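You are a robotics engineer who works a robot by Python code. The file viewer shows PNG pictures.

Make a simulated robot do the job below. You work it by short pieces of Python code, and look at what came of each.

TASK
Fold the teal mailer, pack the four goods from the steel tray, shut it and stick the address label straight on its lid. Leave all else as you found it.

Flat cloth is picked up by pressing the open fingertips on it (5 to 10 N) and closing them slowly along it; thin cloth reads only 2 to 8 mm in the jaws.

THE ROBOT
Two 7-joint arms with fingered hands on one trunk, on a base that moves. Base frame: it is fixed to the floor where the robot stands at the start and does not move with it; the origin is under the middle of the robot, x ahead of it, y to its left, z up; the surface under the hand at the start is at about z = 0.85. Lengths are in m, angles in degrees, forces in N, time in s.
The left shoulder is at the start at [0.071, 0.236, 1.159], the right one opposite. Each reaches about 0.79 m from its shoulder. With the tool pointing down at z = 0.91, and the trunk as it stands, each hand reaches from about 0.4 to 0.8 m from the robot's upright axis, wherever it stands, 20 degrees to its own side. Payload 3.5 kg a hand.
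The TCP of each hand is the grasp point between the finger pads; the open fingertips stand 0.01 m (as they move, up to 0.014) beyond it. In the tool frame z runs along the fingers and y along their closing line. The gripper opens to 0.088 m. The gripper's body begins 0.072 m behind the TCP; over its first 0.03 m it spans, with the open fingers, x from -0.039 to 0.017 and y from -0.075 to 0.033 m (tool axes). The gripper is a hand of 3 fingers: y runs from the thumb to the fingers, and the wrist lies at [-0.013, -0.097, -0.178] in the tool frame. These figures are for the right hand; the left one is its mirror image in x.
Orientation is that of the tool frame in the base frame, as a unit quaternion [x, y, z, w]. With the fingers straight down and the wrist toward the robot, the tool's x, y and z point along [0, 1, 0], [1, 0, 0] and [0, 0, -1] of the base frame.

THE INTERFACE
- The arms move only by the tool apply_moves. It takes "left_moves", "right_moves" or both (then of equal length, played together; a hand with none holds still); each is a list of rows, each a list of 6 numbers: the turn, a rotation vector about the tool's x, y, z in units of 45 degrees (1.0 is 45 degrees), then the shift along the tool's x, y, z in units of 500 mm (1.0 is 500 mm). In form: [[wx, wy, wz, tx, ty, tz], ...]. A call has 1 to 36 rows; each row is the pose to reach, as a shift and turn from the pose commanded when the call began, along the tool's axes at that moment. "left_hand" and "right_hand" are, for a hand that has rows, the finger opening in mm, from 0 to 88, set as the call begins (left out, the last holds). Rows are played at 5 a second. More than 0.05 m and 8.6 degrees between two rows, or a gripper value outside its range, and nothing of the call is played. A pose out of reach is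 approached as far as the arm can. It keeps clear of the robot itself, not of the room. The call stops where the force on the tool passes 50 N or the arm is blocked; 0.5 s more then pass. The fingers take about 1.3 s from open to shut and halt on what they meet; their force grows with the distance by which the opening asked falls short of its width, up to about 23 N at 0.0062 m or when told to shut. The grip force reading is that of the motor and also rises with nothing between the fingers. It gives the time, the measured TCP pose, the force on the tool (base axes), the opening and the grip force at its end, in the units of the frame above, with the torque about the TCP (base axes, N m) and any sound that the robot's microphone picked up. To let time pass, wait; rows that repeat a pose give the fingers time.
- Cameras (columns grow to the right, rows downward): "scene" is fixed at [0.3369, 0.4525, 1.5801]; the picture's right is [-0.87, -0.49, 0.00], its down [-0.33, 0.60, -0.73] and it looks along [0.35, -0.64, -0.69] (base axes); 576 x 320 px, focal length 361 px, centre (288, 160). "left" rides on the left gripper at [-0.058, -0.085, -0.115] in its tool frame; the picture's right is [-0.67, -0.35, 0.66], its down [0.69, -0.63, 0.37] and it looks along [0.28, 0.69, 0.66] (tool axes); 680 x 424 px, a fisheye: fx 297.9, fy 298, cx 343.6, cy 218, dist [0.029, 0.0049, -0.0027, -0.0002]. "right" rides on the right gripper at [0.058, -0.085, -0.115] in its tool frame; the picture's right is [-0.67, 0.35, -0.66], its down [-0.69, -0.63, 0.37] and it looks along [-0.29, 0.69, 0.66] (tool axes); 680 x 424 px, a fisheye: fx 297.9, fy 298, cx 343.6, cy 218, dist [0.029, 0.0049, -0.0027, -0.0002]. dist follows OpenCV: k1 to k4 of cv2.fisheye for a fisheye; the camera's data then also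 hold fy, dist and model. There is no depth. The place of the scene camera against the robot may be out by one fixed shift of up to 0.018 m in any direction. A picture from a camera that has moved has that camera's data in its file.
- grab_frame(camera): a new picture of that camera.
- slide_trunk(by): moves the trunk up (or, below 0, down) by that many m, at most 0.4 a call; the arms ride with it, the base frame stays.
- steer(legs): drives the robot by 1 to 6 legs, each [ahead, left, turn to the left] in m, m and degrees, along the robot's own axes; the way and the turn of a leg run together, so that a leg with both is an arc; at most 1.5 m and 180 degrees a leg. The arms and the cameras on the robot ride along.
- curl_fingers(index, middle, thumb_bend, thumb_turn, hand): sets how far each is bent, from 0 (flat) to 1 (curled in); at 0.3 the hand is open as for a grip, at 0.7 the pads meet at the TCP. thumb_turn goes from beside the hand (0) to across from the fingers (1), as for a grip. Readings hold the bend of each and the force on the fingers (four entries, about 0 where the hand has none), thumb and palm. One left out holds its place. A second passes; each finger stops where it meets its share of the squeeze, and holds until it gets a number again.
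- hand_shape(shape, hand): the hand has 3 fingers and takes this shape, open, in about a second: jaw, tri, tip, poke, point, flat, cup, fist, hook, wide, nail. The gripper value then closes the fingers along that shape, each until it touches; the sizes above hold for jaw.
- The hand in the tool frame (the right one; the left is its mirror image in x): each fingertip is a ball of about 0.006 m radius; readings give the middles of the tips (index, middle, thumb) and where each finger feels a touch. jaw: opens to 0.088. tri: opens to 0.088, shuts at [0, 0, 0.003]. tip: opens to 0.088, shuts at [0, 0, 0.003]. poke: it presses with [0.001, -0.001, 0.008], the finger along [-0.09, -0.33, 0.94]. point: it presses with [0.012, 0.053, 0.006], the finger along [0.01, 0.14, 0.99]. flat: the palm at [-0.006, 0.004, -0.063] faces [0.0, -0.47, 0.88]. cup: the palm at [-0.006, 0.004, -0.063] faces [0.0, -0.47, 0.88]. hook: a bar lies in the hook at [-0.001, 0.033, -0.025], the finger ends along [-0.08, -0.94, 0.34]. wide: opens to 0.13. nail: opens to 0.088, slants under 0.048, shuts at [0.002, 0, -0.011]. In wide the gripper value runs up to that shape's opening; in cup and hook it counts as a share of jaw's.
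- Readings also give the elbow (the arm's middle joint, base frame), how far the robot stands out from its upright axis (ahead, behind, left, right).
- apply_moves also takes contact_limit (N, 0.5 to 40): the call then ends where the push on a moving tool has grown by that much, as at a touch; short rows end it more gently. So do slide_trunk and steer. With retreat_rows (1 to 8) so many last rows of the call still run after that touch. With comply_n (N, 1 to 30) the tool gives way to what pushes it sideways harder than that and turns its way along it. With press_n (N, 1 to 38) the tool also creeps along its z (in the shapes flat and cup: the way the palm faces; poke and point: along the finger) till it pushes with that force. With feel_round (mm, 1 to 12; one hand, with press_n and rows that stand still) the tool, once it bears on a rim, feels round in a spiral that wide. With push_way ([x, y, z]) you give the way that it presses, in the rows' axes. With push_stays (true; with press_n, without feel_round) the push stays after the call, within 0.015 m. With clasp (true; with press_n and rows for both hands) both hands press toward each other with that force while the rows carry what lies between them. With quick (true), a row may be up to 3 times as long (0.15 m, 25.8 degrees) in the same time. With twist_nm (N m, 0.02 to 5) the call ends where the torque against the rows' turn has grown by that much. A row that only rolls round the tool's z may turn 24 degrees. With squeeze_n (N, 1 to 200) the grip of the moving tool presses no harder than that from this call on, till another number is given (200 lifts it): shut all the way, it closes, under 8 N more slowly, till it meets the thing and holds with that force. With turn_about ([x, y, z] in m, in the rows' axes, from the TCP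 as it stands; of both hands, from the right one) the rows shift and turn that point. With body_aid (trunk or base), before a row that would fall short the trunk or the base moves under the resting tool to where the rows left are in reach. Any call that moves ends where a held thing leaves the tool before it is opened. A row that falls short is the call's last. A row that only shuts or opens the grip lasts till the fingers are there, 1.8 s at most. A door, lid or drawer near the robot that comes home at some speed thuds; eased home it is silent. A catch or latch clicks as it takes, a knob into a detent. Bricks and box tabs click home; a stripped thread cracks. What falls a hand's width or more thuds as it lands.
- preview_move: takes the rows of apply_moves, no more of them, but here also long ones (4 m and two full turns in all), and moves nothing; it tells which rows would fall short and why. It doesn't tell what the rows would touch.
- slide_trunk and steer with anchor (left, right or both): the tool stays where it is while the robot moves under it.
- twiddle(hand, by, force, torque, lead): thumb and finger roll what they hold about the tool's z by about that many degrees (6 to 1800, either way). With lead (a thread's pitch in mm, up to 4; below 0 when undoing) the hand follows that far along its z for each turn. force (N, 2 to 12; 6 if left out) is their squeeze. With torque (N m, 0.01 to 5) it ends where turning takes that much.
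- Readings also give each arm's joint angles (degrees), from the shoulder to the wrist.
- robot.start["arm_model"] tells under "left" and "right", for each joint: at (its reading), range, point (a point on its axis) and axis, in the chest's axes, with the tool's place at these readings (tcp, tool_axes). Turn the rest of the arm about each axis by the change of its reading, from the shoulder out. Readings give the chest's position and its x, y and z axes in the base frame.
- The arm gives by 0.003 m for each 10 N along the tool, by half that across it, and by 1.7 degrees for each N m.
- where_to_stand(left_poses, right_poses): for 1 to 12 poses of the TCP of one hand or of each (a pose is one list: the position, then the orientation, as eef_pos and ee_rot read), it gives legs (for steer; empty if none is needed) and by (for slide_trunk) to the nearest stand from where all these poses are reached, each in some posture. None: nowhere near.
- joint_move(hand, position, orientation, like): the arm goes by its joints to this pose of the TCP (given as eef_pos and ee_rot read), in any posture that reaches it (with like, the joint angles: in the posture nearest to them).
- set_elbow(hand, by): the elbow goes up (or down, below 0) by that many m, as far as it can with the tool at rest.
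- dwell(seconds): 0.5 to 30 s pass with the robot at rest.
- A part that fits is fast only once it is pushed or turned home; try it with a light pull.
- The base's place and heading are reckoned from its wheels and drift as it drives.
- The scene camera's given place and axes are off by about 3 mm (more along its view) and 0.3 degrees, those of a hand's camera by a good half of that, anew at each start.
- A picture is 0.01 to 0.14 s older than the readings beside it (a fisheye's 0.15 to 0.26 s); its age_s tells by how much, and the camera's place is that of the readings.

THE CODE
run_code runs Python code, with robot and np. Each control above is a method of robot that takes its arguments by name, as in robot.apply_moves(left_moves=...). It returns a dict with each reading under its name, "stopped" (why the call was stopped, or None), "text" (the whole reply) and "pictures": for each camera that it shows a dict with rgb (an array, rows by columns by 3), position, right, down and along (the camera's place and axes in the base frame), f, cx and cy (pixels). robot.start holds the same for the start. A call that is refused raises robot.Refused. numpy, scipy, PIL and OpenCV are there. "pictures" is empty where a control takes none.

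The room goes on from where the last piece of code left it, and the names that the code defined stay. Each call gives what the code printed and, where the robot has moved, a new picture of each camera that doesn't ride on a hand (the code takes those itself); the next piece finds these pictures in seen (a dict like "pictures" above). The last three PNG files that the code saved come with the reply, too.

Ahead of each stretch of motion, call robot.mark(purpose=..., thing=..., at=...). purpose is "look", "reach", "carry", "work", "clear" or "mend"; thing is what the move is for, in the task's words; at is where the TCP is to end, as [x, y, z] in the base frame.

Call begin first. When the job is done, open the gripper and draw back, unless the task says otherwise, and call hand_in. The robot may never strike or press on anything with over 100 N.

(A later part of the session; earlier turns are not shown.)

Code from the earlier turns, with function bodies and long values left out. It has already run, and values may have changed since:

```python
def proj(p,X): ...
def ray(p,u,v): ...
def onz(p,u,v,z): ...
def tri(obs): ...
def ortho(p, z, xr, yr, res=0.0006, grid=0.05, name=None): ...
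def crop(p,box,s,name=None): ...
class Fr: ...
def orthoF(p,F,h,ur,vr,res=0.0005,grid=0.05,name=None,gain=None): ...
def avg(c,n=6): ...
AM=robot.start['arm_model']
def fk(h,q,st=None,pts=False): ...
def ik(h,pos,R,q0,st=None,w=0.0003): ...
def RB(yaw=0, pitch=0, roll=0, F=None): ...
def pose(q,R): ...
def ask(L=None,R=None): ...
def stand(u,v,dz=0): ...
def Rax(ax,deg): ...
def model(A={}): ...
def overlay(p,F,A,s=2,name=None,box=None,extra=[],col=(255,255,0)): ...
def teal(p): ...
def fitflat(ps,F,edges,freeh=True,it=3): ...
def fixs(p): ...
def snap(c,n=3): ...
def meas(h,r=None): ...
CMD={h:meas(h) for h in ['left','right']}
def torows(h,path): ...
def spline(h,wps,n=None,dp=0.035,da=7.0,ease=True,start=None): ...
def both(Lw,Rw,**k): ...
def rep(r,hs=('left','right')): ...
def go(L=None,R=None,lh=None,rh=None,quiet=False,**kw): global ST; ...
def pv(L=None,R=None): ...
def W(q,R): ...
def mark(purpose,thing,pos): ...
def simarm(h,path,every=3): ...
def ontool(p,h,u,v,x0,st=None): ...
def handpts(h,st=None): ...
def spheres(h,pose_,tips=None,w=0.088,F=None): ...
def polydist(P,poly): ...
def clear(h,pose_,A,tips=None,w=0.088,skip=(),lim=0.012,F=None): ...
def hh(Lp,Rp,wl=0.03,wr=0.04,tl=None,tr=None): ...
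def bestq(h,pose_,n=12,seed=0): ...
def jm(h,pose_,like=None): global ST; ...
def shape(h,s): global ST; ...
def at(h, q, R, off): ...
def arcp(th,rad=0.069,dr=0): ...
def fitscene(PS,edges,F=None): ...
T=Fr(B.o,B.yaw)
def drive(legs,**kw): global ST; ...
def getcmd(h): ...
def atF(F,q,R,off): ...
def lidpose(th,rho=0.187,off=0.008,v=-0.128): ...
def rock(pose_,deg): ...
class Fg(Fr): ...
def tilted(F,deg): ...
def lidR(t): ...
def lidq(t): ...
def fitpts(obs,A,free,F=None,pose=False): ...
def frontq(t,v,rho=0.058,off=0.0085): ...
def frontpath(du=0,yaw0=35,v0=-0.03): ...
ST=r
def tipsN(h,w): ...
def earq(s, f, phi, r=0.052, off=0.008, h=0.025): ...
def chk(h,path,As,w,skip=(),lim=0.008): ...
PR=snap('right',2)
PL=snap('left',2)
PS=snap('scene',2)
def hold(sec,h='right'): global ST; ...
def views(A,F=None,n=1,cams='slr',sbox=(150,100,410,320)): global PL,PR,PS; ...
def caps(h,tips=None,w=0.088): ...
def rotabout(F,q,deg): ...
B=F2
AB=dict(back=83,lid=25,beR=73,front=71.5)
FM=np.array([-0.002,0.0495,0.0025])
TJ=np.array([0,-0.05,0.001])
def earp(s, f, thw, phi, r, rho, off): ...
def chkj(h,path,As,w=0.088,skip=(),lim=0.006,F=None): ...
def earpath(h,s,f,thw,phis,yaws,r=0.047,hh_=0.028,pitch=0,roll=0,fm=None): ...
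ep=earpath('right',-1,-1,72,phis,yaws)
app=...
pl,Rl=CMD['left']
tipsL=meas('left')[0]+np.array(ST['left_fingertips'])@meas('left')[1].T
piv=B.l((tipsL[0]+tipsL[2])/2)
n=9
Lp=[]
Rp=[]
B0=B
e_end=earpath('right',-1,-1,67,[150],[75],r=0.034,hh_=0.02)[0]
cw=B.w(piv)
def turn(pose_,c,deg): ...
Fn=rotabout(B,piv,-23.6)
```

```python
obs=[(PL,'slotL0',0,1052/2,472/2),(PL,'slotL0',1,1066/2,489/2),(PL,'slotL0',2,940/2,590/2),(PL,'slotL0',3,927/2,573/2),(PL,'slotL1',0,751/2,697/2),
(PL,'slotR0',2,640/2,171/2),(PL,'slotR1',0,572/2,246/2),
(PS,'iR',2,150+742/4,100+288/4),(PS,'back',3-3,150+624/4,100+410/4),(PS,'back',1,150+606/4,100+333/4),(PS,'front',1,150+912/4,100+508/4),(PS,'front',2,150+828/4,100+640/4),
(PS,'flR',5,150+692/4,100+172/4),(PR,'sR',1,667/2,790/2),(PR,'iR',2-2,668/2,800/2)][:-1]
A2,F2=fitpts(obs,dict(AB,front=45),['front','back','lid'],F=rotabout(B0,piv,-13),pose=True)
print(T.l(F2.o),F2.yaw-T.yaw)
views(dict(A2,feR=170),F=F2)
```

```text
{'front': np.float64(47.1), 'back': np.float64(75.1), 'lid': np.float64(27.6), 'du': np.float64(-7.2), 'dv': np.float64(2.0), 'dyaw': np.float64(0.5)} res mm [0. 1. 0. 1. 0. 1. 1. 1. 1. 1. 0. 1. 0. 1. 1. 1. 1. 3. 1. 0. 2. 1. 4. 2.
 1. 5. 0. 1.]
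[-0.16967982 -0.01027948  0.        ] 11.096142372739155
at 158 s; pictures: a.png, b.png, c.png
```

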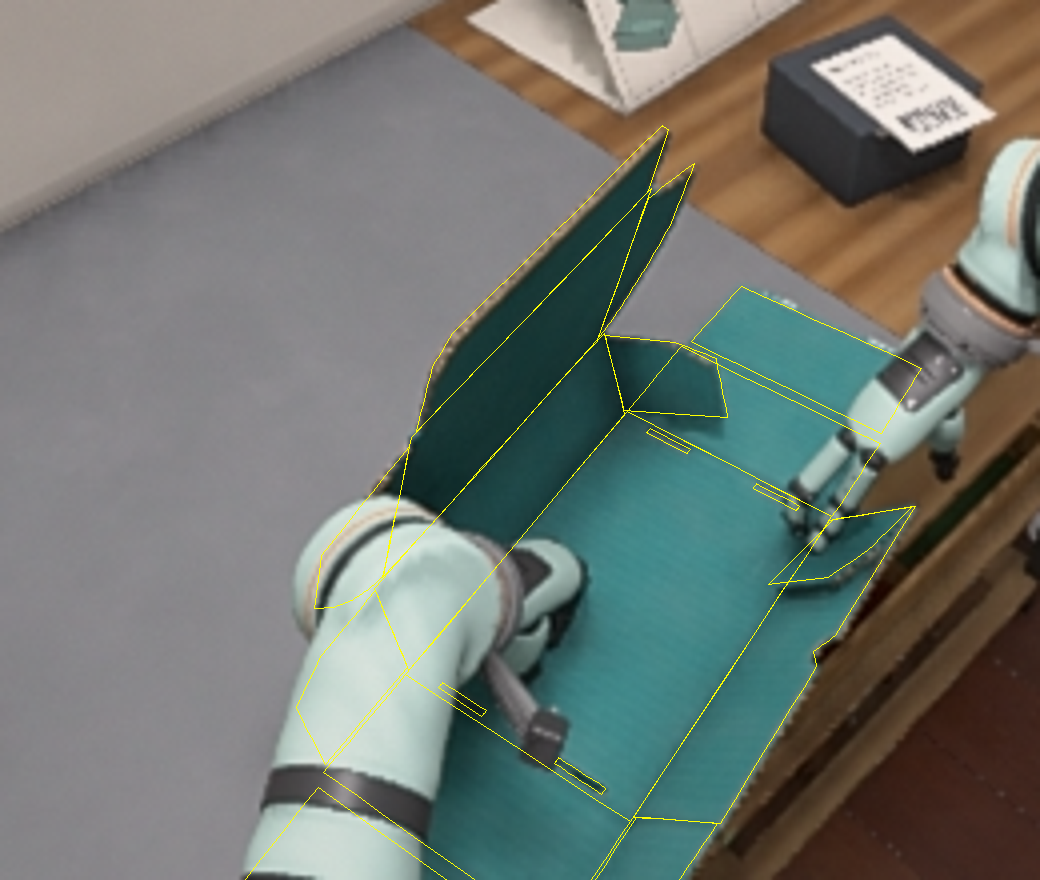

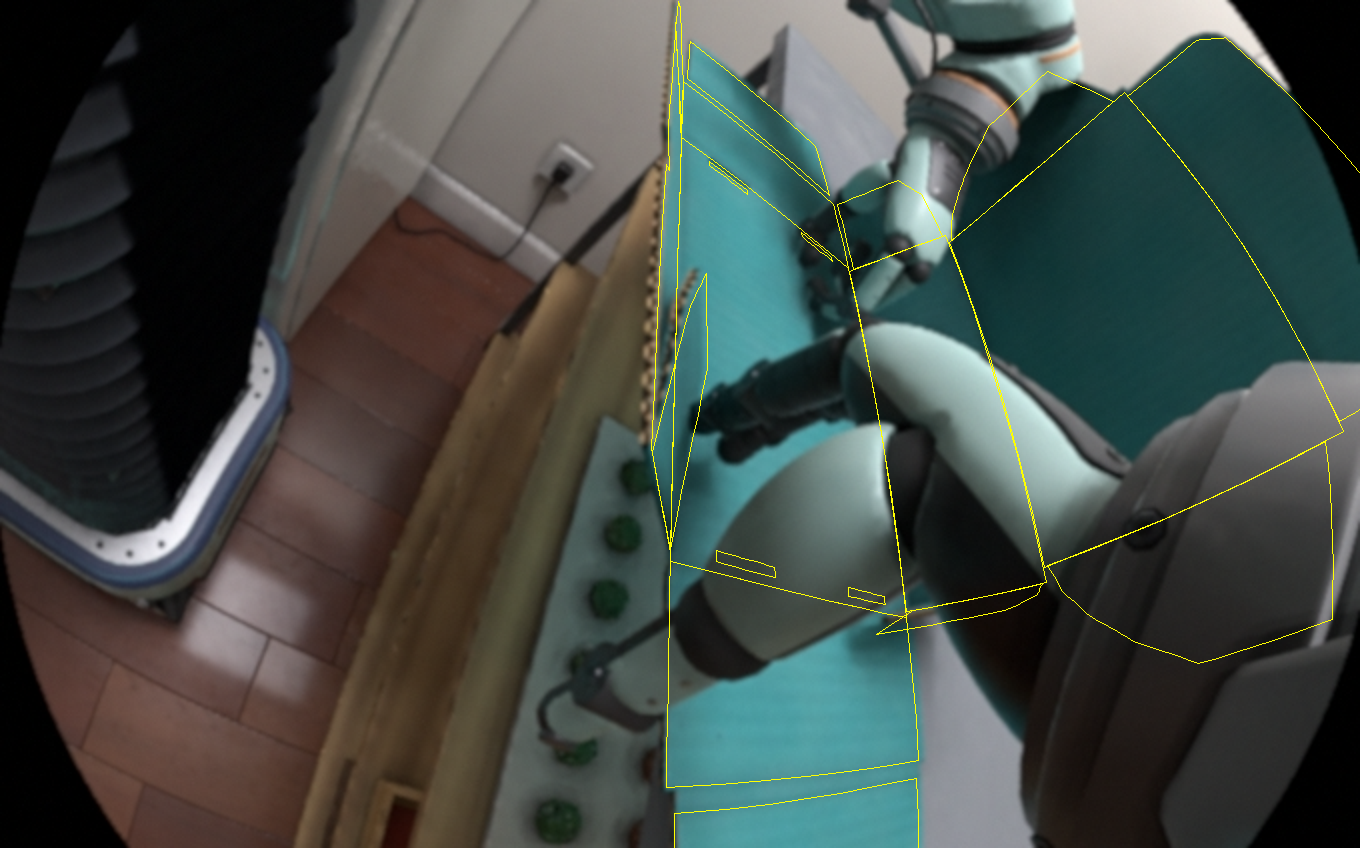

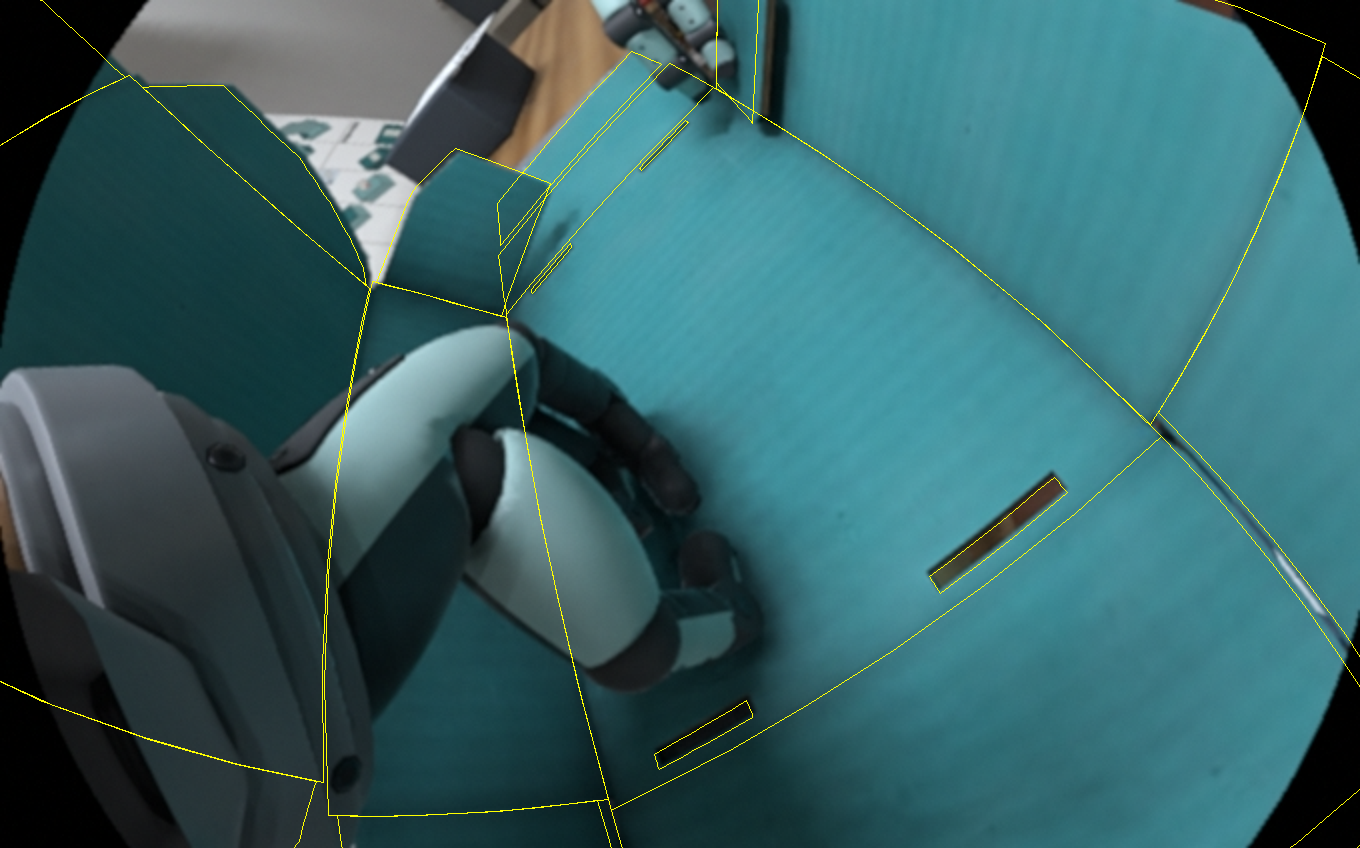

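```python
B=F2
pl,Rl=CMD['left']
Lp=[];Rp=[]
for s,dz in [(0.0,0.0022),(0.3,0.0032),(0.65,0.0032),(1.0,0.0032)]:
    Lp.append(turn((pl+[0,0,dz],Rl),cw,-8*s)); Rp.append(turn(CMD['right'],cw,-3.0*s))
r=go(L=Lp,R=Rp)
Fn=rotabout(B,B.l(cw),-10)
views(dict(AB,feR=160,front=62,back=78,lid=27),F=Fn)
```

```text
L tcp [ 0.0186  0.0668 -0.0033] err [-1.4  2.5  3. ] F [-0.9  0.8  3.1] w 0.0133 g 0.4 ff [3.1, 0.0, 0.0, 0.1, 0.9, 0.1] 
   tips [[0.0157, 0.0554, 0.0087], [0.0255, 0.0698, 0.0368], [0.0171, 0.0797, 0.0082]] q [52, 33, -42, 93, 97, -84, -7] elb [-0.11  0.4   0.13]
R tcp [-0.1057 -0.1147  0.0235] err [ 0.3 -0.1  1. ] F [ 0.7 -1.2  0.4] w 0.0874 g 0.0 ff [1.0, 0.0, 0.0, 0.1, 0.1, 0.0] 
   tips [[-0.0857, -0.0672, 0.0216], [-0.0721, -0.0766, 0.0203], [-0.13, -0.1573, 0.0229]] q [23, 36, -11, 123, 101, -110, 9] elb [-0.38 -0.31  0.07]
t 159.6 | left_touch: [[-0.0058, 0.0145, -0.0064], -, [0.0004, -0.0098, -0.0058]] | right_touch: [[0.0091, 0.0499, 0.0056], -, -] | left joints allow a turn about the tool's z of: [230.0, -130.0] | right joints allow a turn about the tool's z of: [110.0, -250.0]
at 160 s; pictures: scene, a.png, b.png, c.png
```

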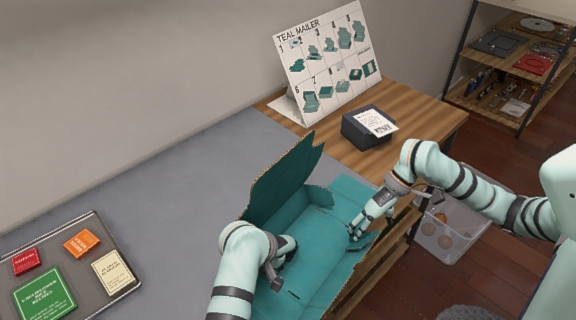

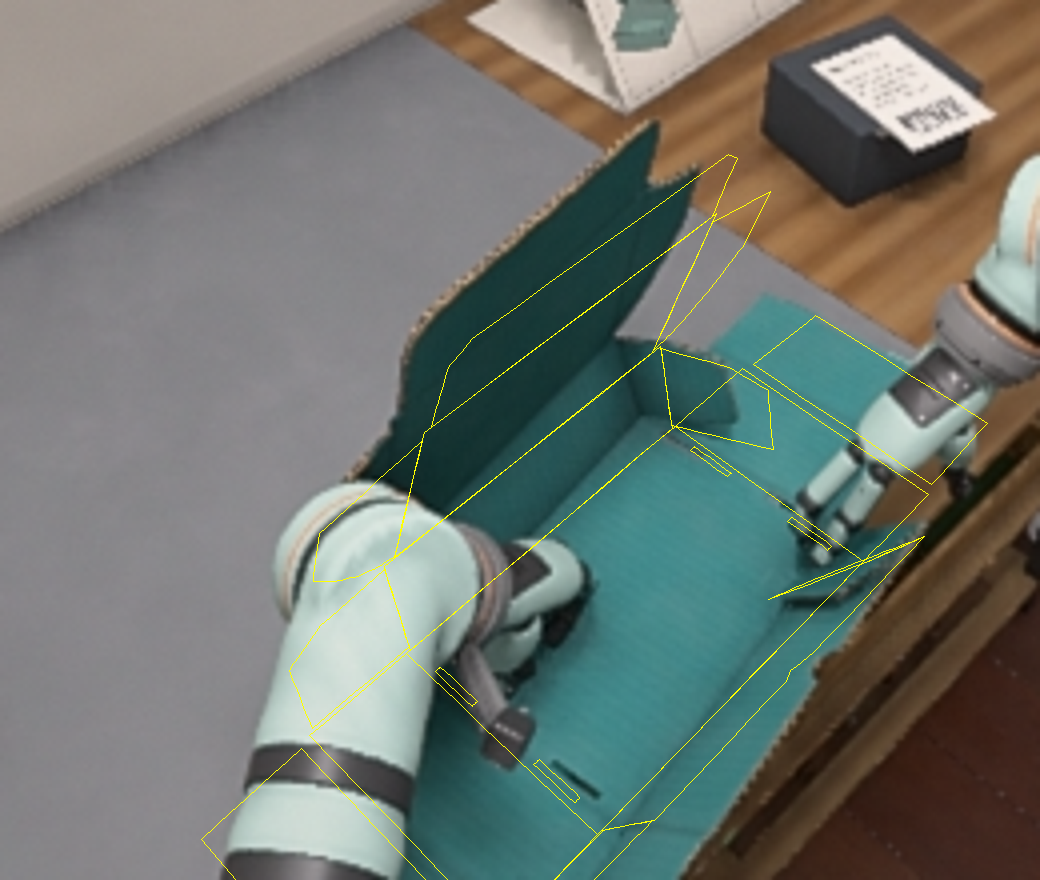

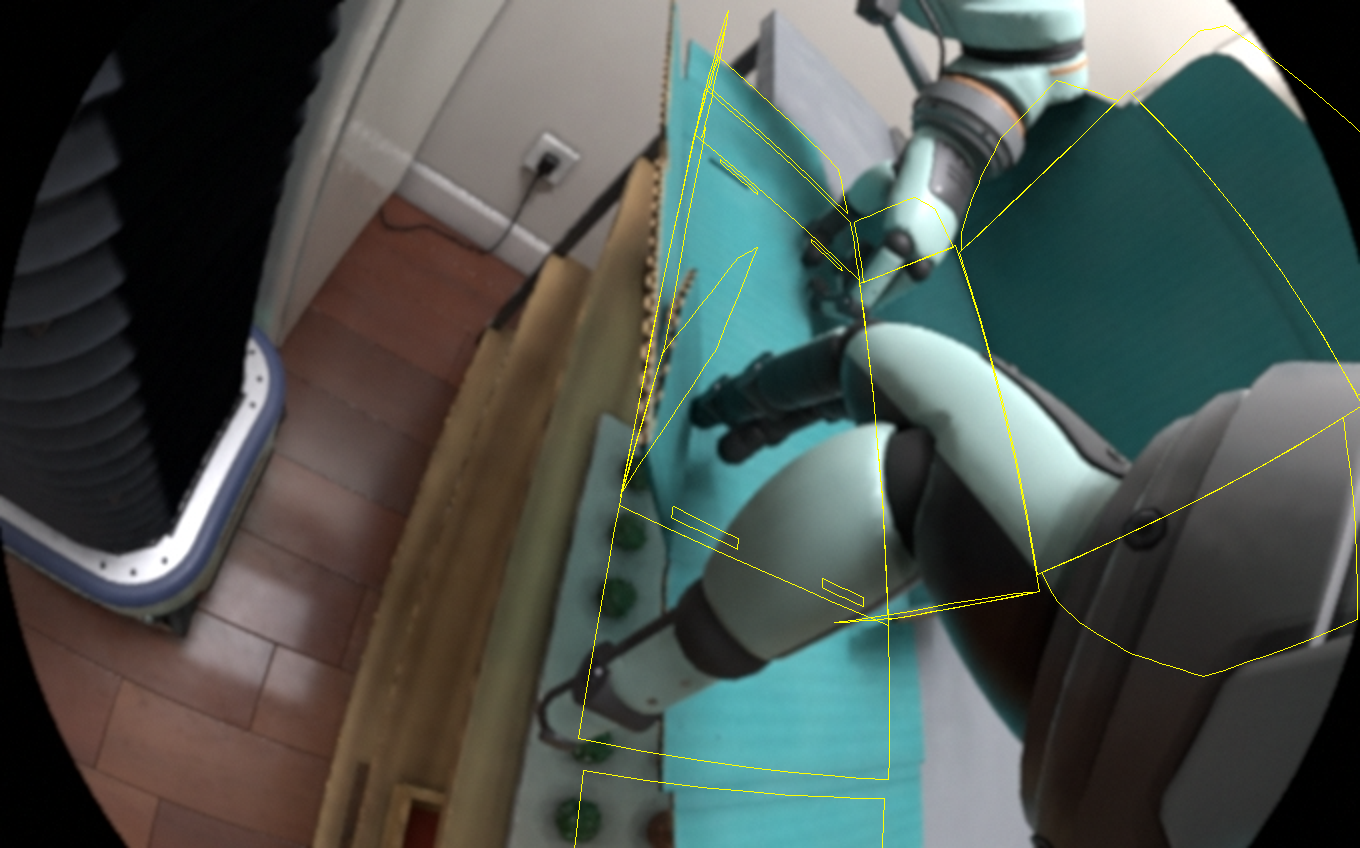

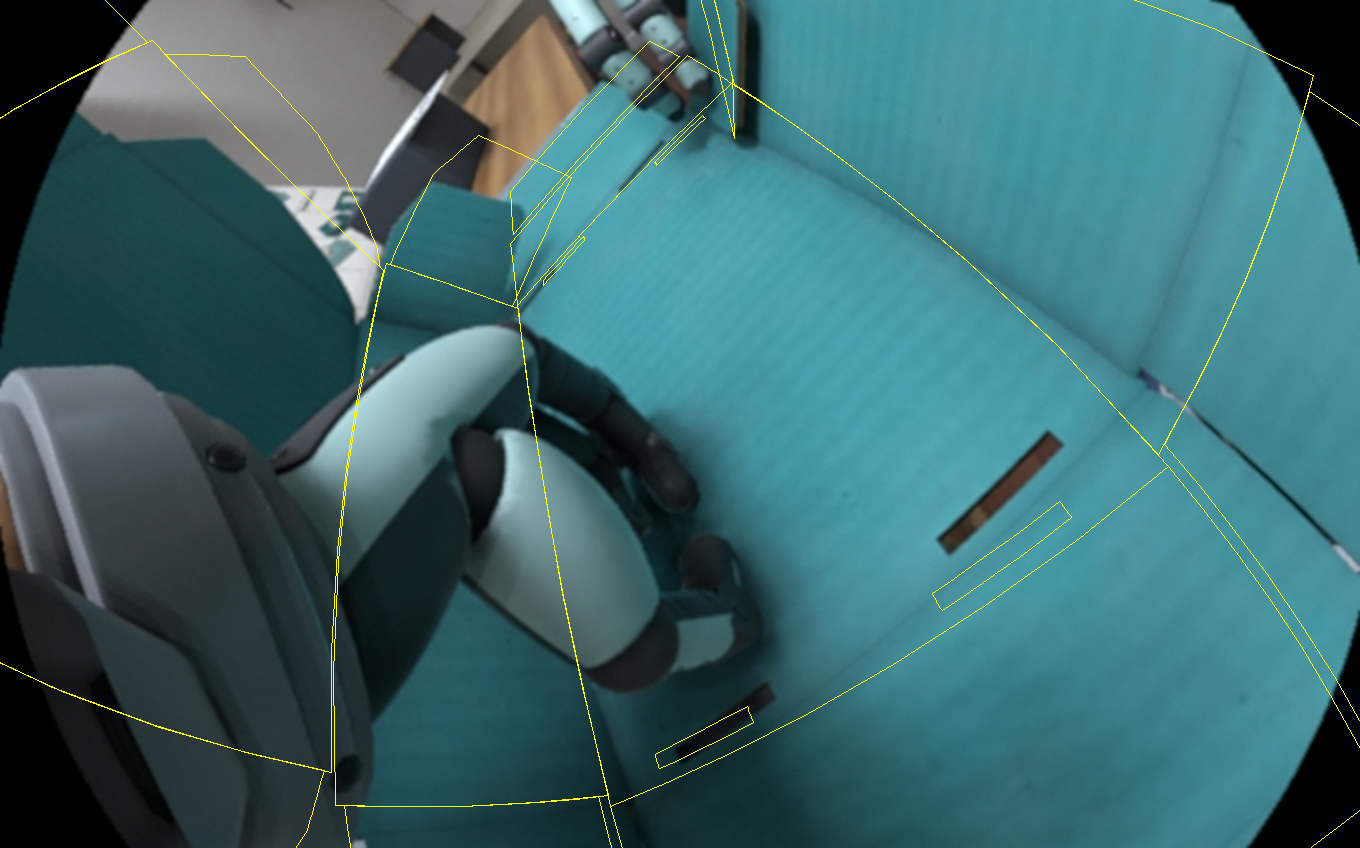

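```python
Rp=[turn(CMD['right'],cw,-a_) for a_ in (2,5,7)]
r=go(R=Rp)
pl,Rl=CMD['left']
mark('work','mailer floor',pl)
r=go(L=[(pl,Rl)]*3,press_n=16,push_stays=True)
Fn=rotabout(B,B.l(cw),-10)
views(dict(AB,feR=175,front=47,back=76,lid=27),F=Fn)
```

```text
R tcp [-0.1253 -0.0985  0.0234] err [ 1.6 -0.3  0.9] F [ 0.9 -0.7  1.7] w 0.0842 g 0.0 ff [2.0, 0.0, 0.0, 0.1, 0.0, 0.0] 
   tips [[-0.1002, -0.0567, 0.022], [-0.0872, -0.0649, 0.0204], [-0.1549, -0.1377, 0.0226]] q [19, 34, -12, 131, 93, -109, 18] elb [-0.39 -0.3   0.05]
t 160.8 | left_touch: [[-0.005, 0.0132, -0.0055], -, [0.0003, -0.0106, -0.0066]] | right_touch: [[0.0082, 0.0478, 0.005], -, -] | right joints allow a turn about the tool's z of: [100.0, -260.0]
L tcp [ 0.0188  0.0648 -0.006 ] err [0. 0. 0.] F [-0.9 -2.  14.4] w 0.0146 g 4.1 ff [10.4, 0.0, 0.0, 0.1, 3.8, 0.1] 
   tips [[0.0144, 0.0538, 0.007], [0.0263, 0.0667, 0.037], [0.0183, 0.0774, 0.0072]] q [52, 32, -42, 92, 97, -84, -8] elb [-0.11  0.4   0.13]
t 161.9 | left_touch: [[-0.0047, 0.0138, -0.0065], -, [-0.0006, -0.0105, -0.0067]] | right_touch: [[0.0087, 0.0464, 0.0084], -, -] | left joints allow a turn about the tool's z of: [220.0, -130.0]
at 162 s; pictures: scene, a.png, b.png, c.png
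```

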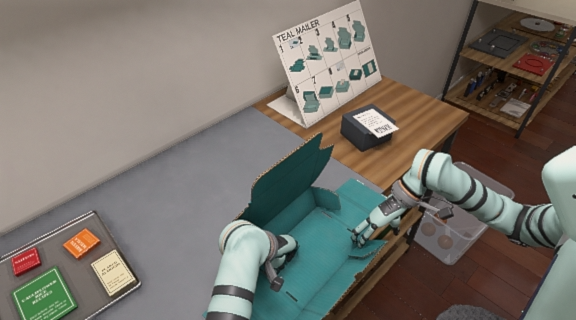

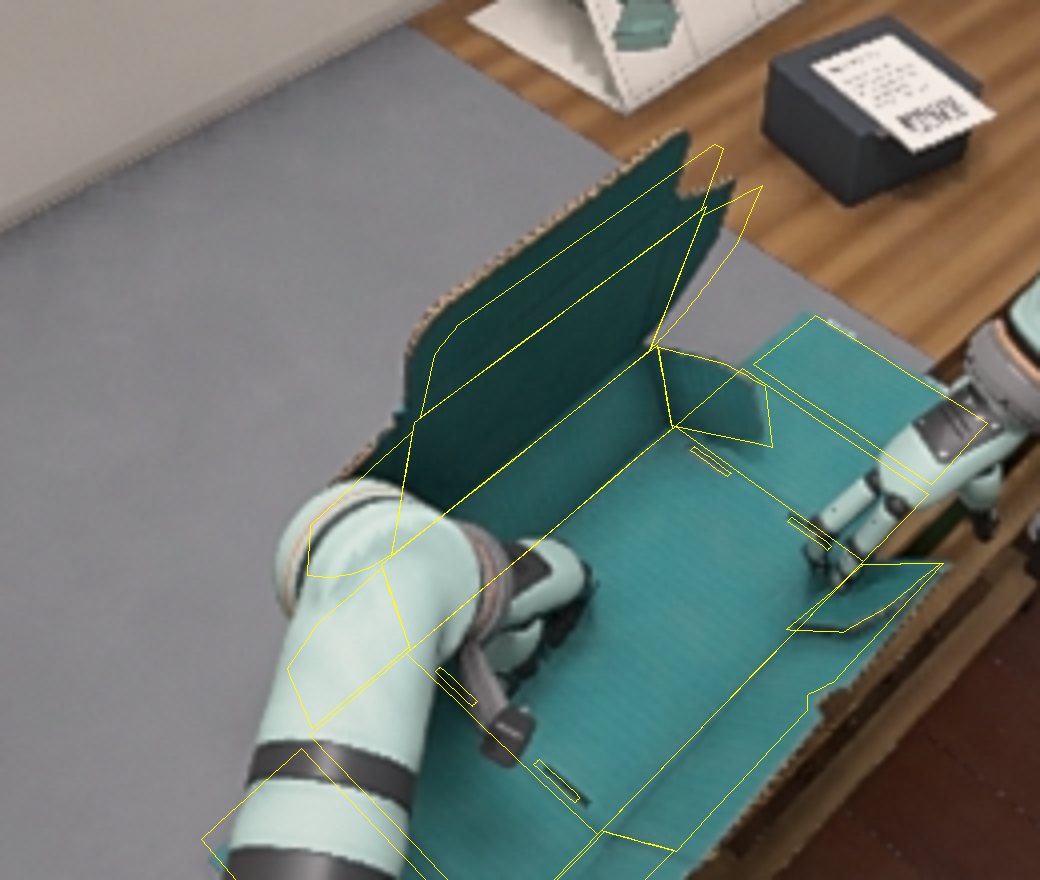

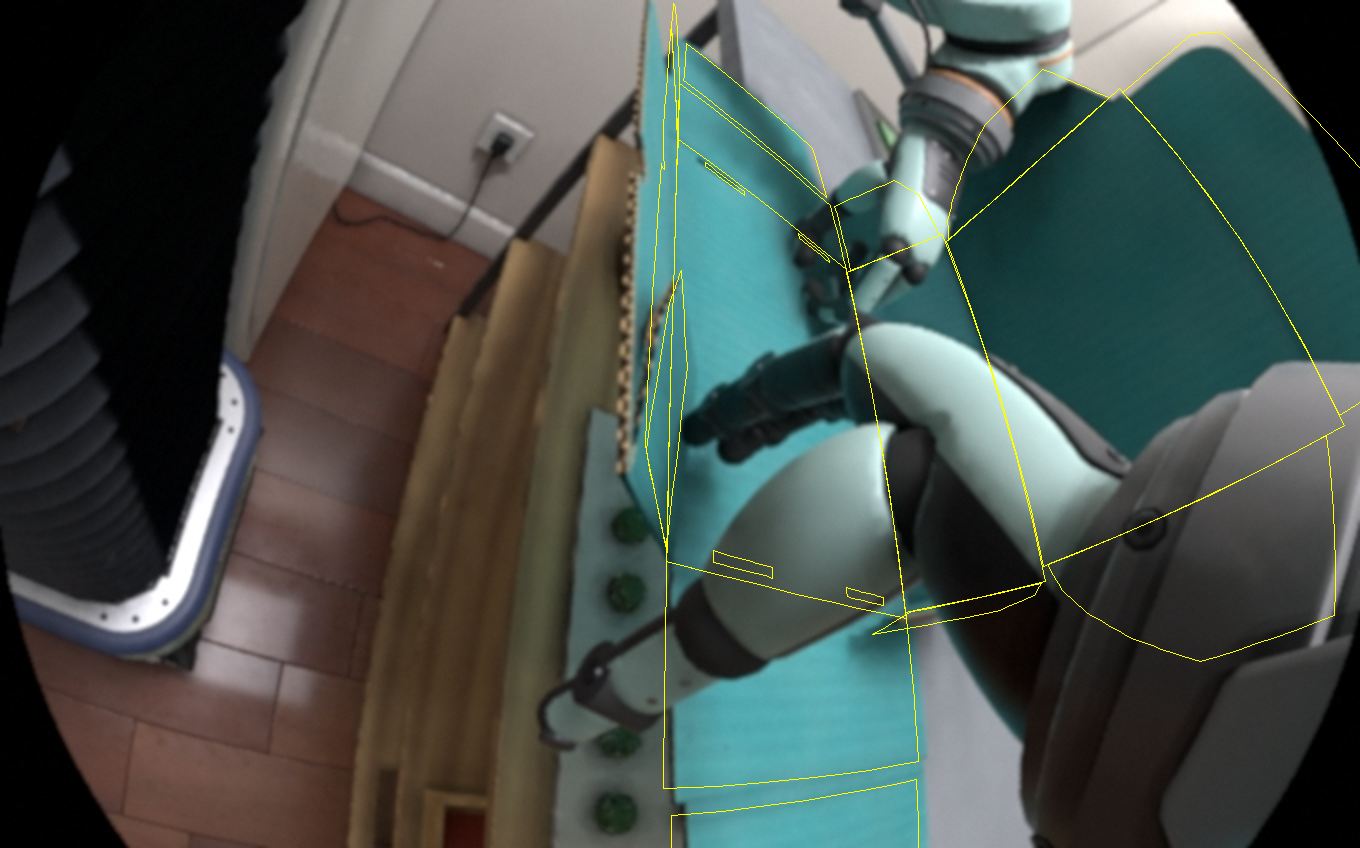

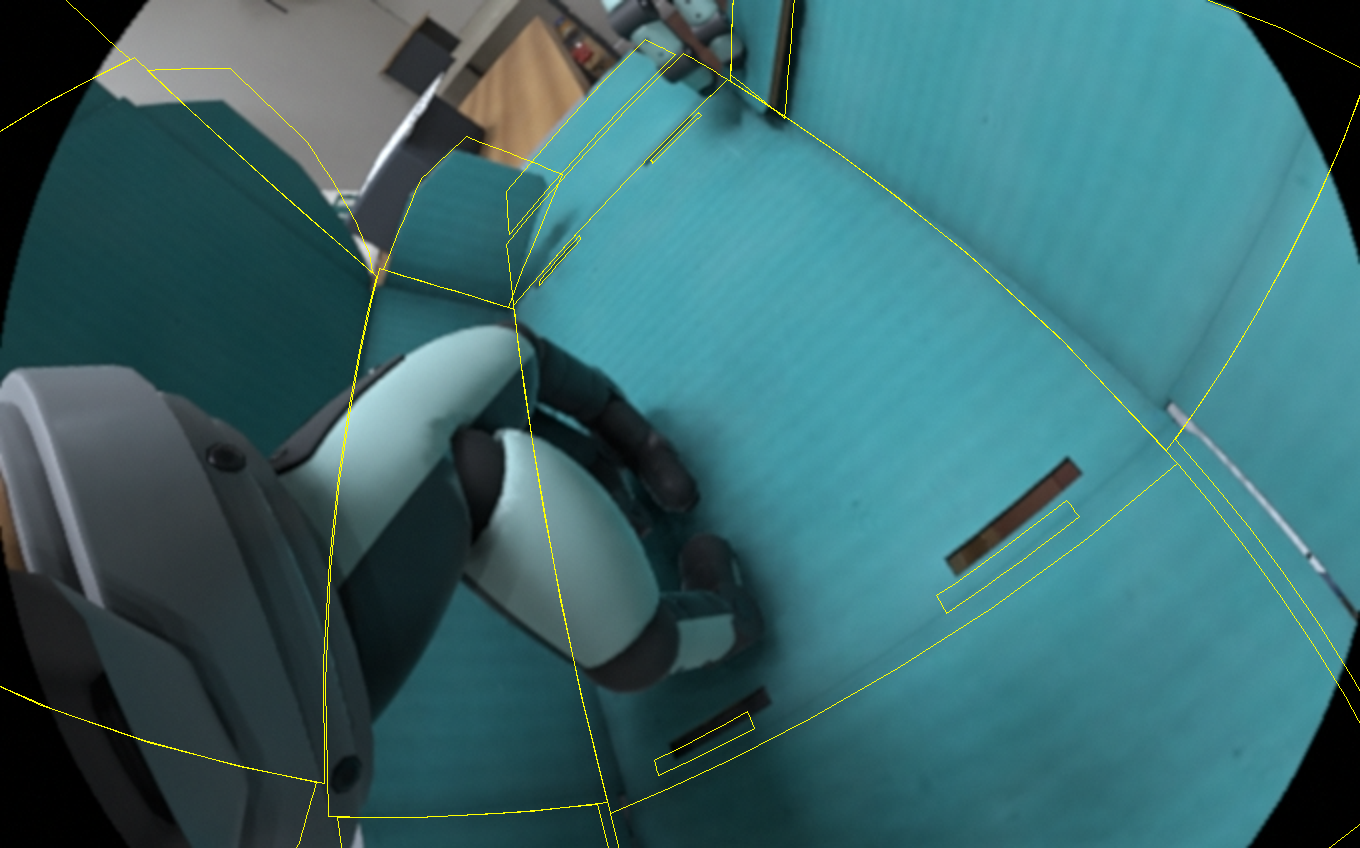

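```python
print(ST['right_finger forces'],np.array(ST['right_force'])@B.R)
obs=[(PL,'slotL0',0,1068/2,456/2),(PL,'slotL0',1,1082/2,473/2),(PL,'slotL0',2,957/2,576/2),(PL,'slotL0',3,945/2,559/2),(PL,'slotL1',0,765/2,686/2),
(PL,'slotR0',2,645/2,163/2),
(PS,'iR',2,150+808/4,100+312/4),(PS,'back',0,150+670/4,100+425/4),(PS,'back',1,150+648/4,100+343/4),(PS,'front',1,150+953/4,100+568/4),(PS,'front',4,150+820/4,100+720/4),
(PS,'flR',5,150+734/4,100+183/4),(PR,'sR',1,673/2,803/2),(PR,'sR',2,923/2,765/2),(PR,'front',1,622/2,473/2),(PL,'flR',5,133/2,104/2),(PL,'flR',4,222/2,100/2)]
A2,F2=fitpts(obs,dict(AB,front=42),['front','back','lid'],F=Fn,pose=True)
print(T.l(F2.o),F2.yaw-T.yaw)
B=F2
print(B.l(meas('right')[0]+np.array(ST['right_fingertips'])@meas('right')[1].T).round(3))
rel=[]
for ph,tw,yw,r_,h_ in [(165,48,70,0.036,0.021),(145,55,72,0.04,0.024),(120,58,72,0.043,0.028),(100,60,70,0.045,0.031),(82,60,68,0.046,0.033)]:
    rel+=earpath('right',-1,-1,tw,[ph],[yw],r=r_,hh_=h_); print(B.l(rel[-1][0]+rel[-1][1]@FM).round(3))
print(np.degrees(np.arctan2(*(B.R.T@CMD['right'][1])[[1,0],1])))
```

```text
[3.4, 0.0, 0.1, 0.1, 0.1, 0.1] [2.18196839 0.29835208 1.9       ]
{'front': np.float64(40.3), 'back': np.float64(75.1), 'lid': np.float64(19.8), 'du': np.float64(-1.5), 'dv': np.float64(-2.7), 'dyaw': np.float64(1.9)} res mm [ 1.  2.  1.  1.  1.  1.  1.  1.  1.  2.  0.  1.  0.  1.  0.  1.  4.  0.
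  0.  1.  3.  2.  0. 10.  1.  1.  0.  2.  2.  1. 43.  0. 40. 35.]
[-0.18274593 -0.01105513  0.        ] 2.953023540315842
[[-0.082 -0.075  0.022]
 [-0.065 -0.076  0.022]
 [-0.121 -0.158  0.023]]
[-0.062 -0.081  0.021]
[-0.049 -0.088  0.024]
[-0.04  -0.102  0.028]
[-0.038 -0.116  0.031]
[-0.042 -0.129  0.033]
61.63793547531523
at 162 s; pictures: none, as the robot has not moved
```

```python
mark('clear','mailer front right ear',rel[-1][0])
r=go(R=rel)
views(dict(AB,feR=95,front=62,back=75,lid=22))
```

```text
R tcp [-0.063  -0.1746  0.0353] err [-0.5 -0.3 -0.2] F [-0.1  0.6 -0.5] w 0.0864 g 0.0 ff [0.1, 0.0, 0.0, 0.0, 0.0, 0.0] 
   tips [[-0.0505, -0.1296, 0.0325], [-0.0346, -0.1325, 0.0323], [-0.0817, -0.22, 0.0345]] q [23, 40, -5, 119, 107, -111, 4] elb [-0.32 -0.38  0.08]
t 163.5 | left_touch: [[-0.0054, 0.0138, -0.0074], -, [-0.0008, -0.0102, -0.0066]] | right joints allow a turn about the tool's z of: [120.0, -240.0]
at 164 s; pictures: scene, a.png, b.png, c.png
```

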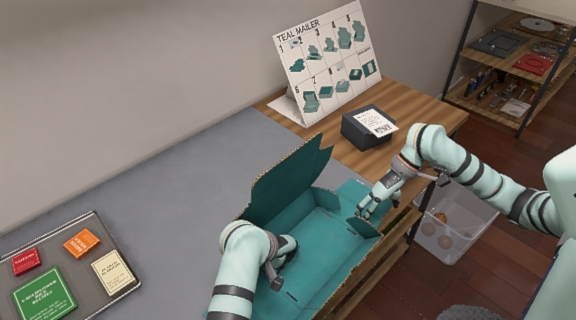

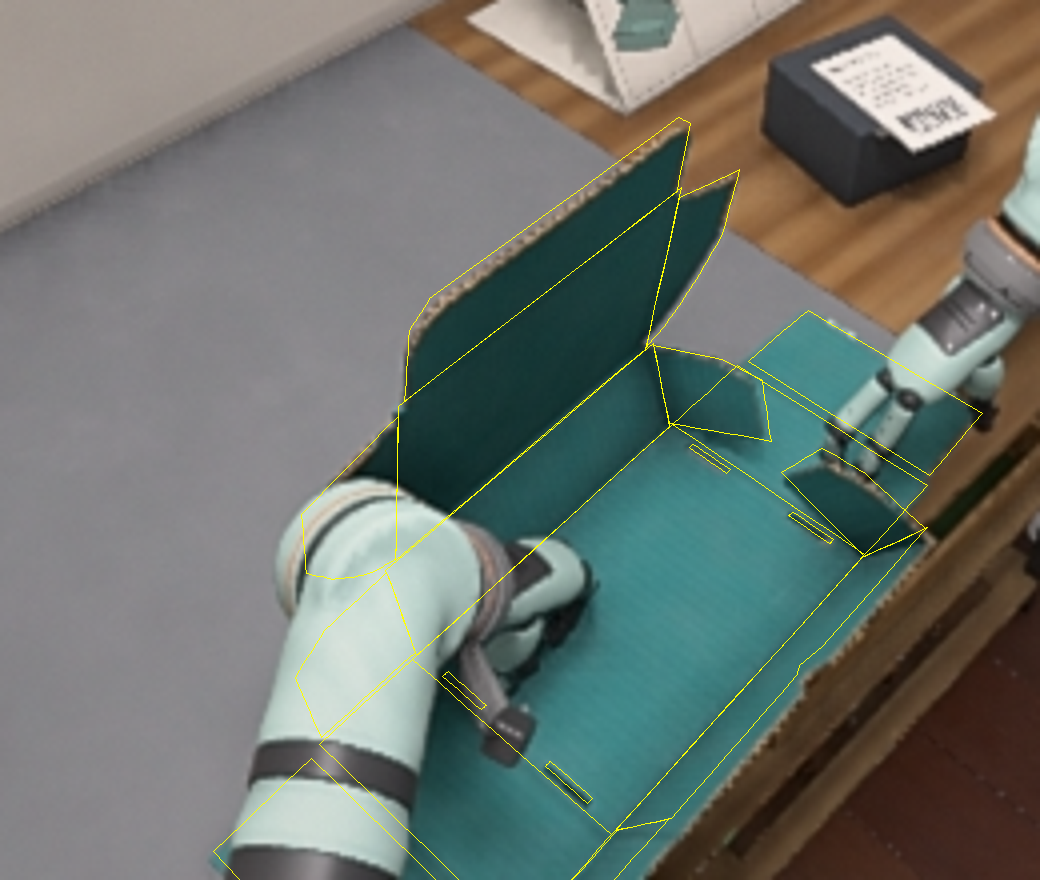

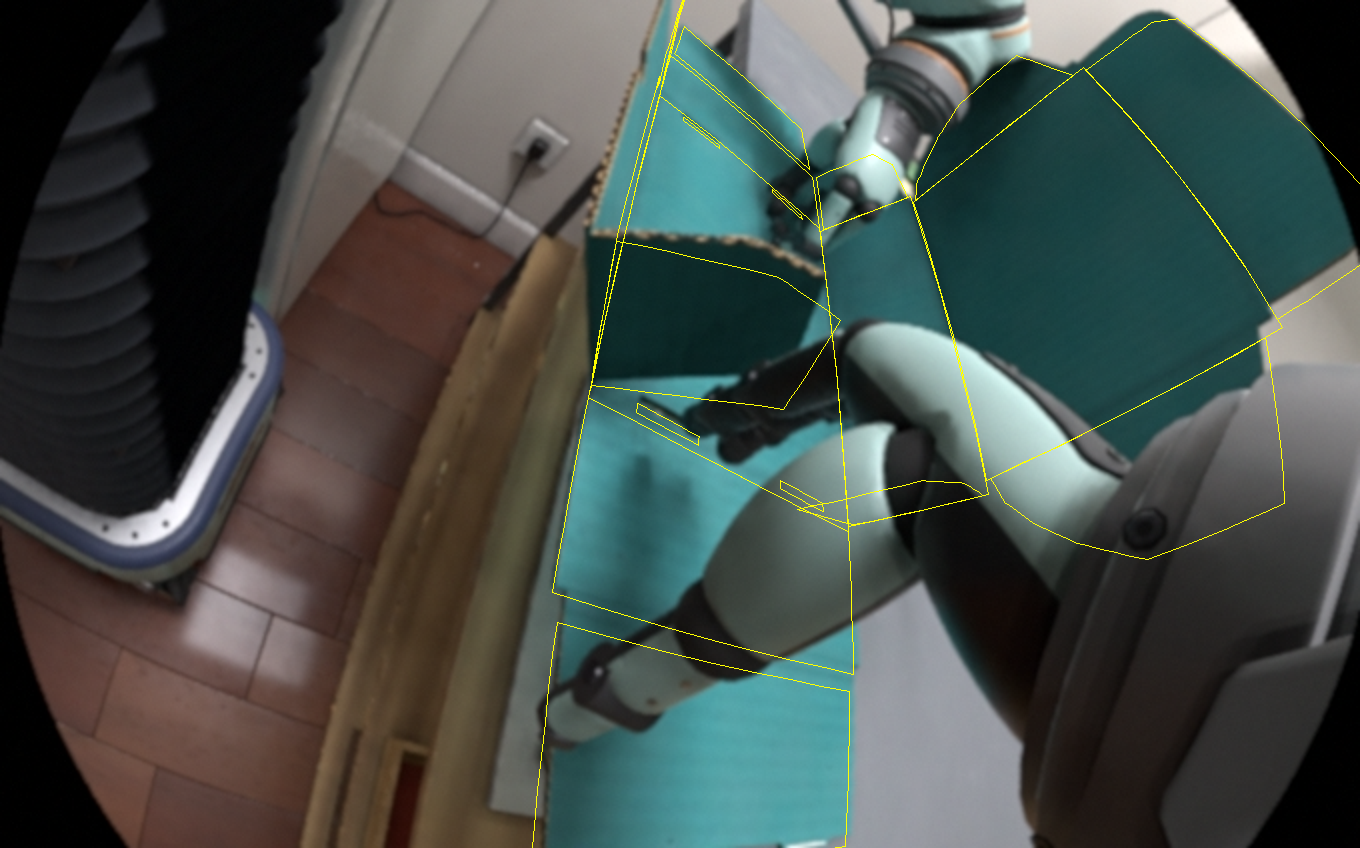

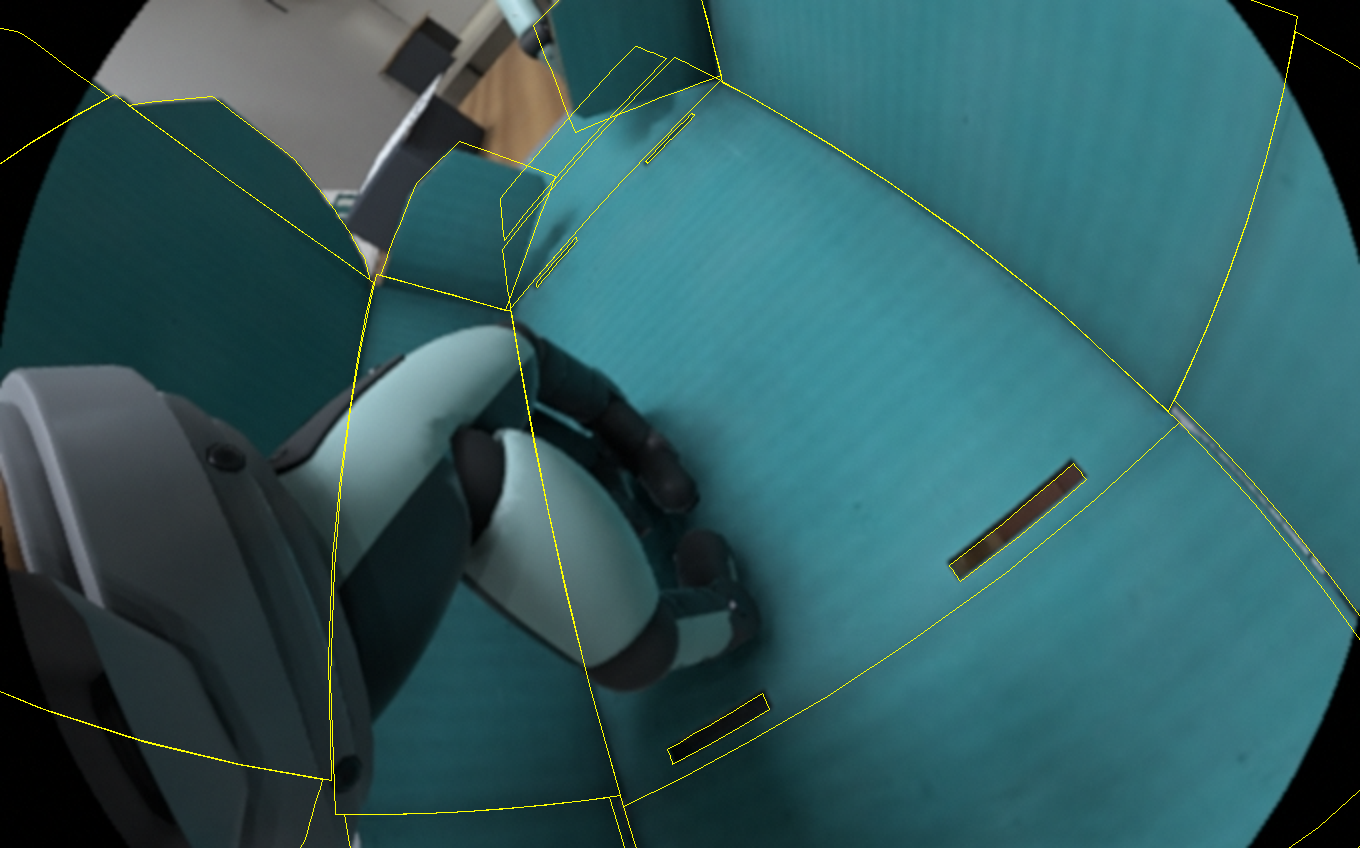

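```python
obs=[(PR,'front',1,590/2,231/2),(PR,'feR',3,745/2,240/2),(PR,'feR',2,823/2,273/2),(PL,'feR',1,580/2,119/2),(PS,'front',1,150+933/4,100+541/4),(PS,'feR',1,150+790/4,100+478/4),(PS,'feR',2,150+826/4,100+455/4),
(PS,'back',1,150+648/4,100+343/4),(PS,'flR',5,150+734/4,100+183/4),(PL,'flR',4,222/2,100/2),(PL,'flR',5,133/2,104/2),(PL,'beR',2,455/2,152/2),(PL,'beR',1,545/2,178/2),(PL,'back',1,374/2,286/2)]
obs=[o for o in obs if not (o[0] is PL and o[1]=='flR')]
A2,_=fitpts(obs,dict(AB,front=55,feR=100,back=75,lid=22),['front','feR','back','lid','beR'])
```

```text
{'front': np.float64(55.1), 'feR': np.float64(101.6), 'back': np.float64(70.2), 'lid': np.float64(28.8), 'beR': np.float64(85.3)} res mm [1. 0. 2. 1. 1. 1. 2. 0. 2. 1. 5. 1. 3. 5. 1. 2. 2. 7. 4. 1. 3. 0. 0. 0.]
at 164 s; pictures: none, as the robot has not moved
```

```python
AB=dict(back=70,lid=28,beR=80,front=55,feR=102)
st=[(100,55,66,0,0.044,0.040),(118,55,58,2,0.045,0.040),(135,55,46,6,0.047,0.040),(150,55,32,11,0.048,0.041),(162,55,18,16,0.049,0.042),(170,55,6,19,0.050,0.043)]
wp=[]
for ph,tw,yw,pt,r_,h_ in st:
    wp+=earpath('right',-1,-1,tw,[ph],[yw],r=r_,hh_=h_,pitch=pt); print(ph,B.l(wp[-1][0]+wp[-1][1]@FM).round(3),B.l(wp[-1][0]+wp[-1][1]@TJ).round(3))
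chkj('right',wp,[dict(AB,feR=s[0]) for s in st],lim=0.01)
p1=spline('right',wp,ease=False); print(len(p1))
def wallpinch(th,pt,v=-0.062,rho=0.050,yaw=0): return at('right',frontq(th,v,rho,-0.001),RB(yaw,pt),(-0.002,0,0.002))
p2=spline('right',[wallpinch(66,16)],n=7,start=p1[-1])
p3=[wallpinch(t,np.interp(t,[66,139],[16,-24])) for t in [76,88,100,111,122,131,139]]
simarm('right',p1+p2+p3,3); r=pv(R=p1+p2+p3)
print([hh(meas('left'),p_,tl=np.array(ST['left_fingertips']),wr=0.004) for p_ in p3[::2]])
chkj('right',p3[-1:],dict(AB,front=135,feR=180),w=0.004,lim=0.02)
print(clear('left',meas('left'),dict(AB,front=135,feR=180),tips=np.array(ST['left_fingertips']),lim=0.02))
```

```text
100 [-0.047 -0.117  0.04 ] [-0.089 -0.207  0.041]
118 [-0.045 -0.104  0.04 ] [-0.1   -0.187  0.038]
135 [-0.049 -0.09   0.04 ] [-0.119 -0.16   0.031]
150 [-0.059 -0.078  0.041] [-0.143 -0.128  0.023]
162 [-0.071 -0.07   0.042] [-0.163 -0.097  0.016]
170 [-0.081 -0.065  0.043] [-0.175 -0.073  0.012]
right 0 {'feR/f0a': 7, 'feR/f0b': 1, 'feR/f0tip': 2, 'feR/f1b': 10, 'feR/f1tip': 9}
right 1 {'feR/f0b': 5, 'feR/f0tip': 2}
right 2 {'feR/f0b': 8, 'feR/f0tip': 2}
right 3 {'feR/f0b': 8, 'feR/f0tip': 2}
right 4 {'feR/f0b': 8, 'feR/f0tip': 3, 'feR/f1tip': 10}
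right 5 {'feR/f0b': 7, 'feR/f0tip': 3, 'feR/f1tip': 6}
10
0 [  22.   38.   -6.  124.  102. -109.   12.] 0.0 0.0 elbow [-0.32 -0.37  0.07] wrist [-0.11 -0.25  0.22]
3 [  13.   28.   -8.  136.   78. -105.   26.] 0.0 0.0 elbow [-0.37 -0.33  0.03] wrist [-0.16 -0.21  0.2 ]
6 [  -2.  -21.   -2.  142.   45. -112.    1.] 12.7 1.4 elbow [-0.44 -0.08  0.02] wrist [-0.21 -0.16  0.18]
9 [-24. -21. -30. 142.  -1. -73.   7.] 18.1 1.9 elbow [-0.53 -0.06  0.04] wrist [-0.27 -0.08  0.15]
12 [-17. -21. -29. 142.  -2. -82.  14.] 10.5 1.2 elbow [-0.5  -0.06  0.03] wrist [-0.25 -0.08  0.17]
15 [-11. -21. -28. 142.  -2. -91.  21.] 0.4 0.1 elbow [-0.48 -0.07  0.03] wrist [-0.24 -0.07  0.19]
18 [   9.  -21.  -19.  136.   14. -122.   39.] 0.0 0.0 elbow [-0.39 -0.07  0.02] wrist [-0.18 -0.07  0.22]
21 [  29.  -21.   -4.  119.   43. -157.   65.] 0.0 0.0 elbow [-0.3  -0.07  0.04] wrist [-0.09 -0.07  0.24]
23 [  34.  -21.    2.  110.   48. -162.   69.] 7.2 2.2 elbow [-0.28 -0.07  0.05] wrist [-0.06 -0.07  0.23]
preview: right hand would fall short: row 7, 8, 9, 10, 11, 12, 13, 14, 15, 16, 17, 18, 19, 20 (row 7: joint 4 at its end (1 is at the shoulder); short by 0.008 m and 5.0 degrees; another posture of the arm reaches the last pose; with body_aid the robot looks for a place from which the rows are in reach)
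right fingertips at the last pose, as now bent (base frame): [[0.509, -0.023, 0.863], [0.508, -0.038, 0.862], [0.422, -0.007, 0.904]]
[(106, 'f0a', 'f0a'), (89, 'f0a', 'f0a'), (75, 'f0a', 'f0a'), (67, 'f0a', 'f0a')]
right 0 {'front/f0b': 12, 'front/f0tip': 7, 'front/f1b': 10, 'front/f1tip': 7, 'front/thb': 7, 'front/thtip': -4, 'feR/f0b': 15, 'feR/f0tip': 7, 'feR/f1b': 12, 'feR/f1tip': 7, 'feR/thb': 7, 'feR/thtip': -4}
{'base/thb': 5, 'base/thtip': 0, 'base/f0b': 5, 'base/f0tip': 0, 'lid/flange': 17, 'lid/wrist': 15, 'flL/flange': 14, 'flL/wrist': -10, 'sL/thb': 15, 'sL/thtip': 18}
at 164 s; pictures: scene
```

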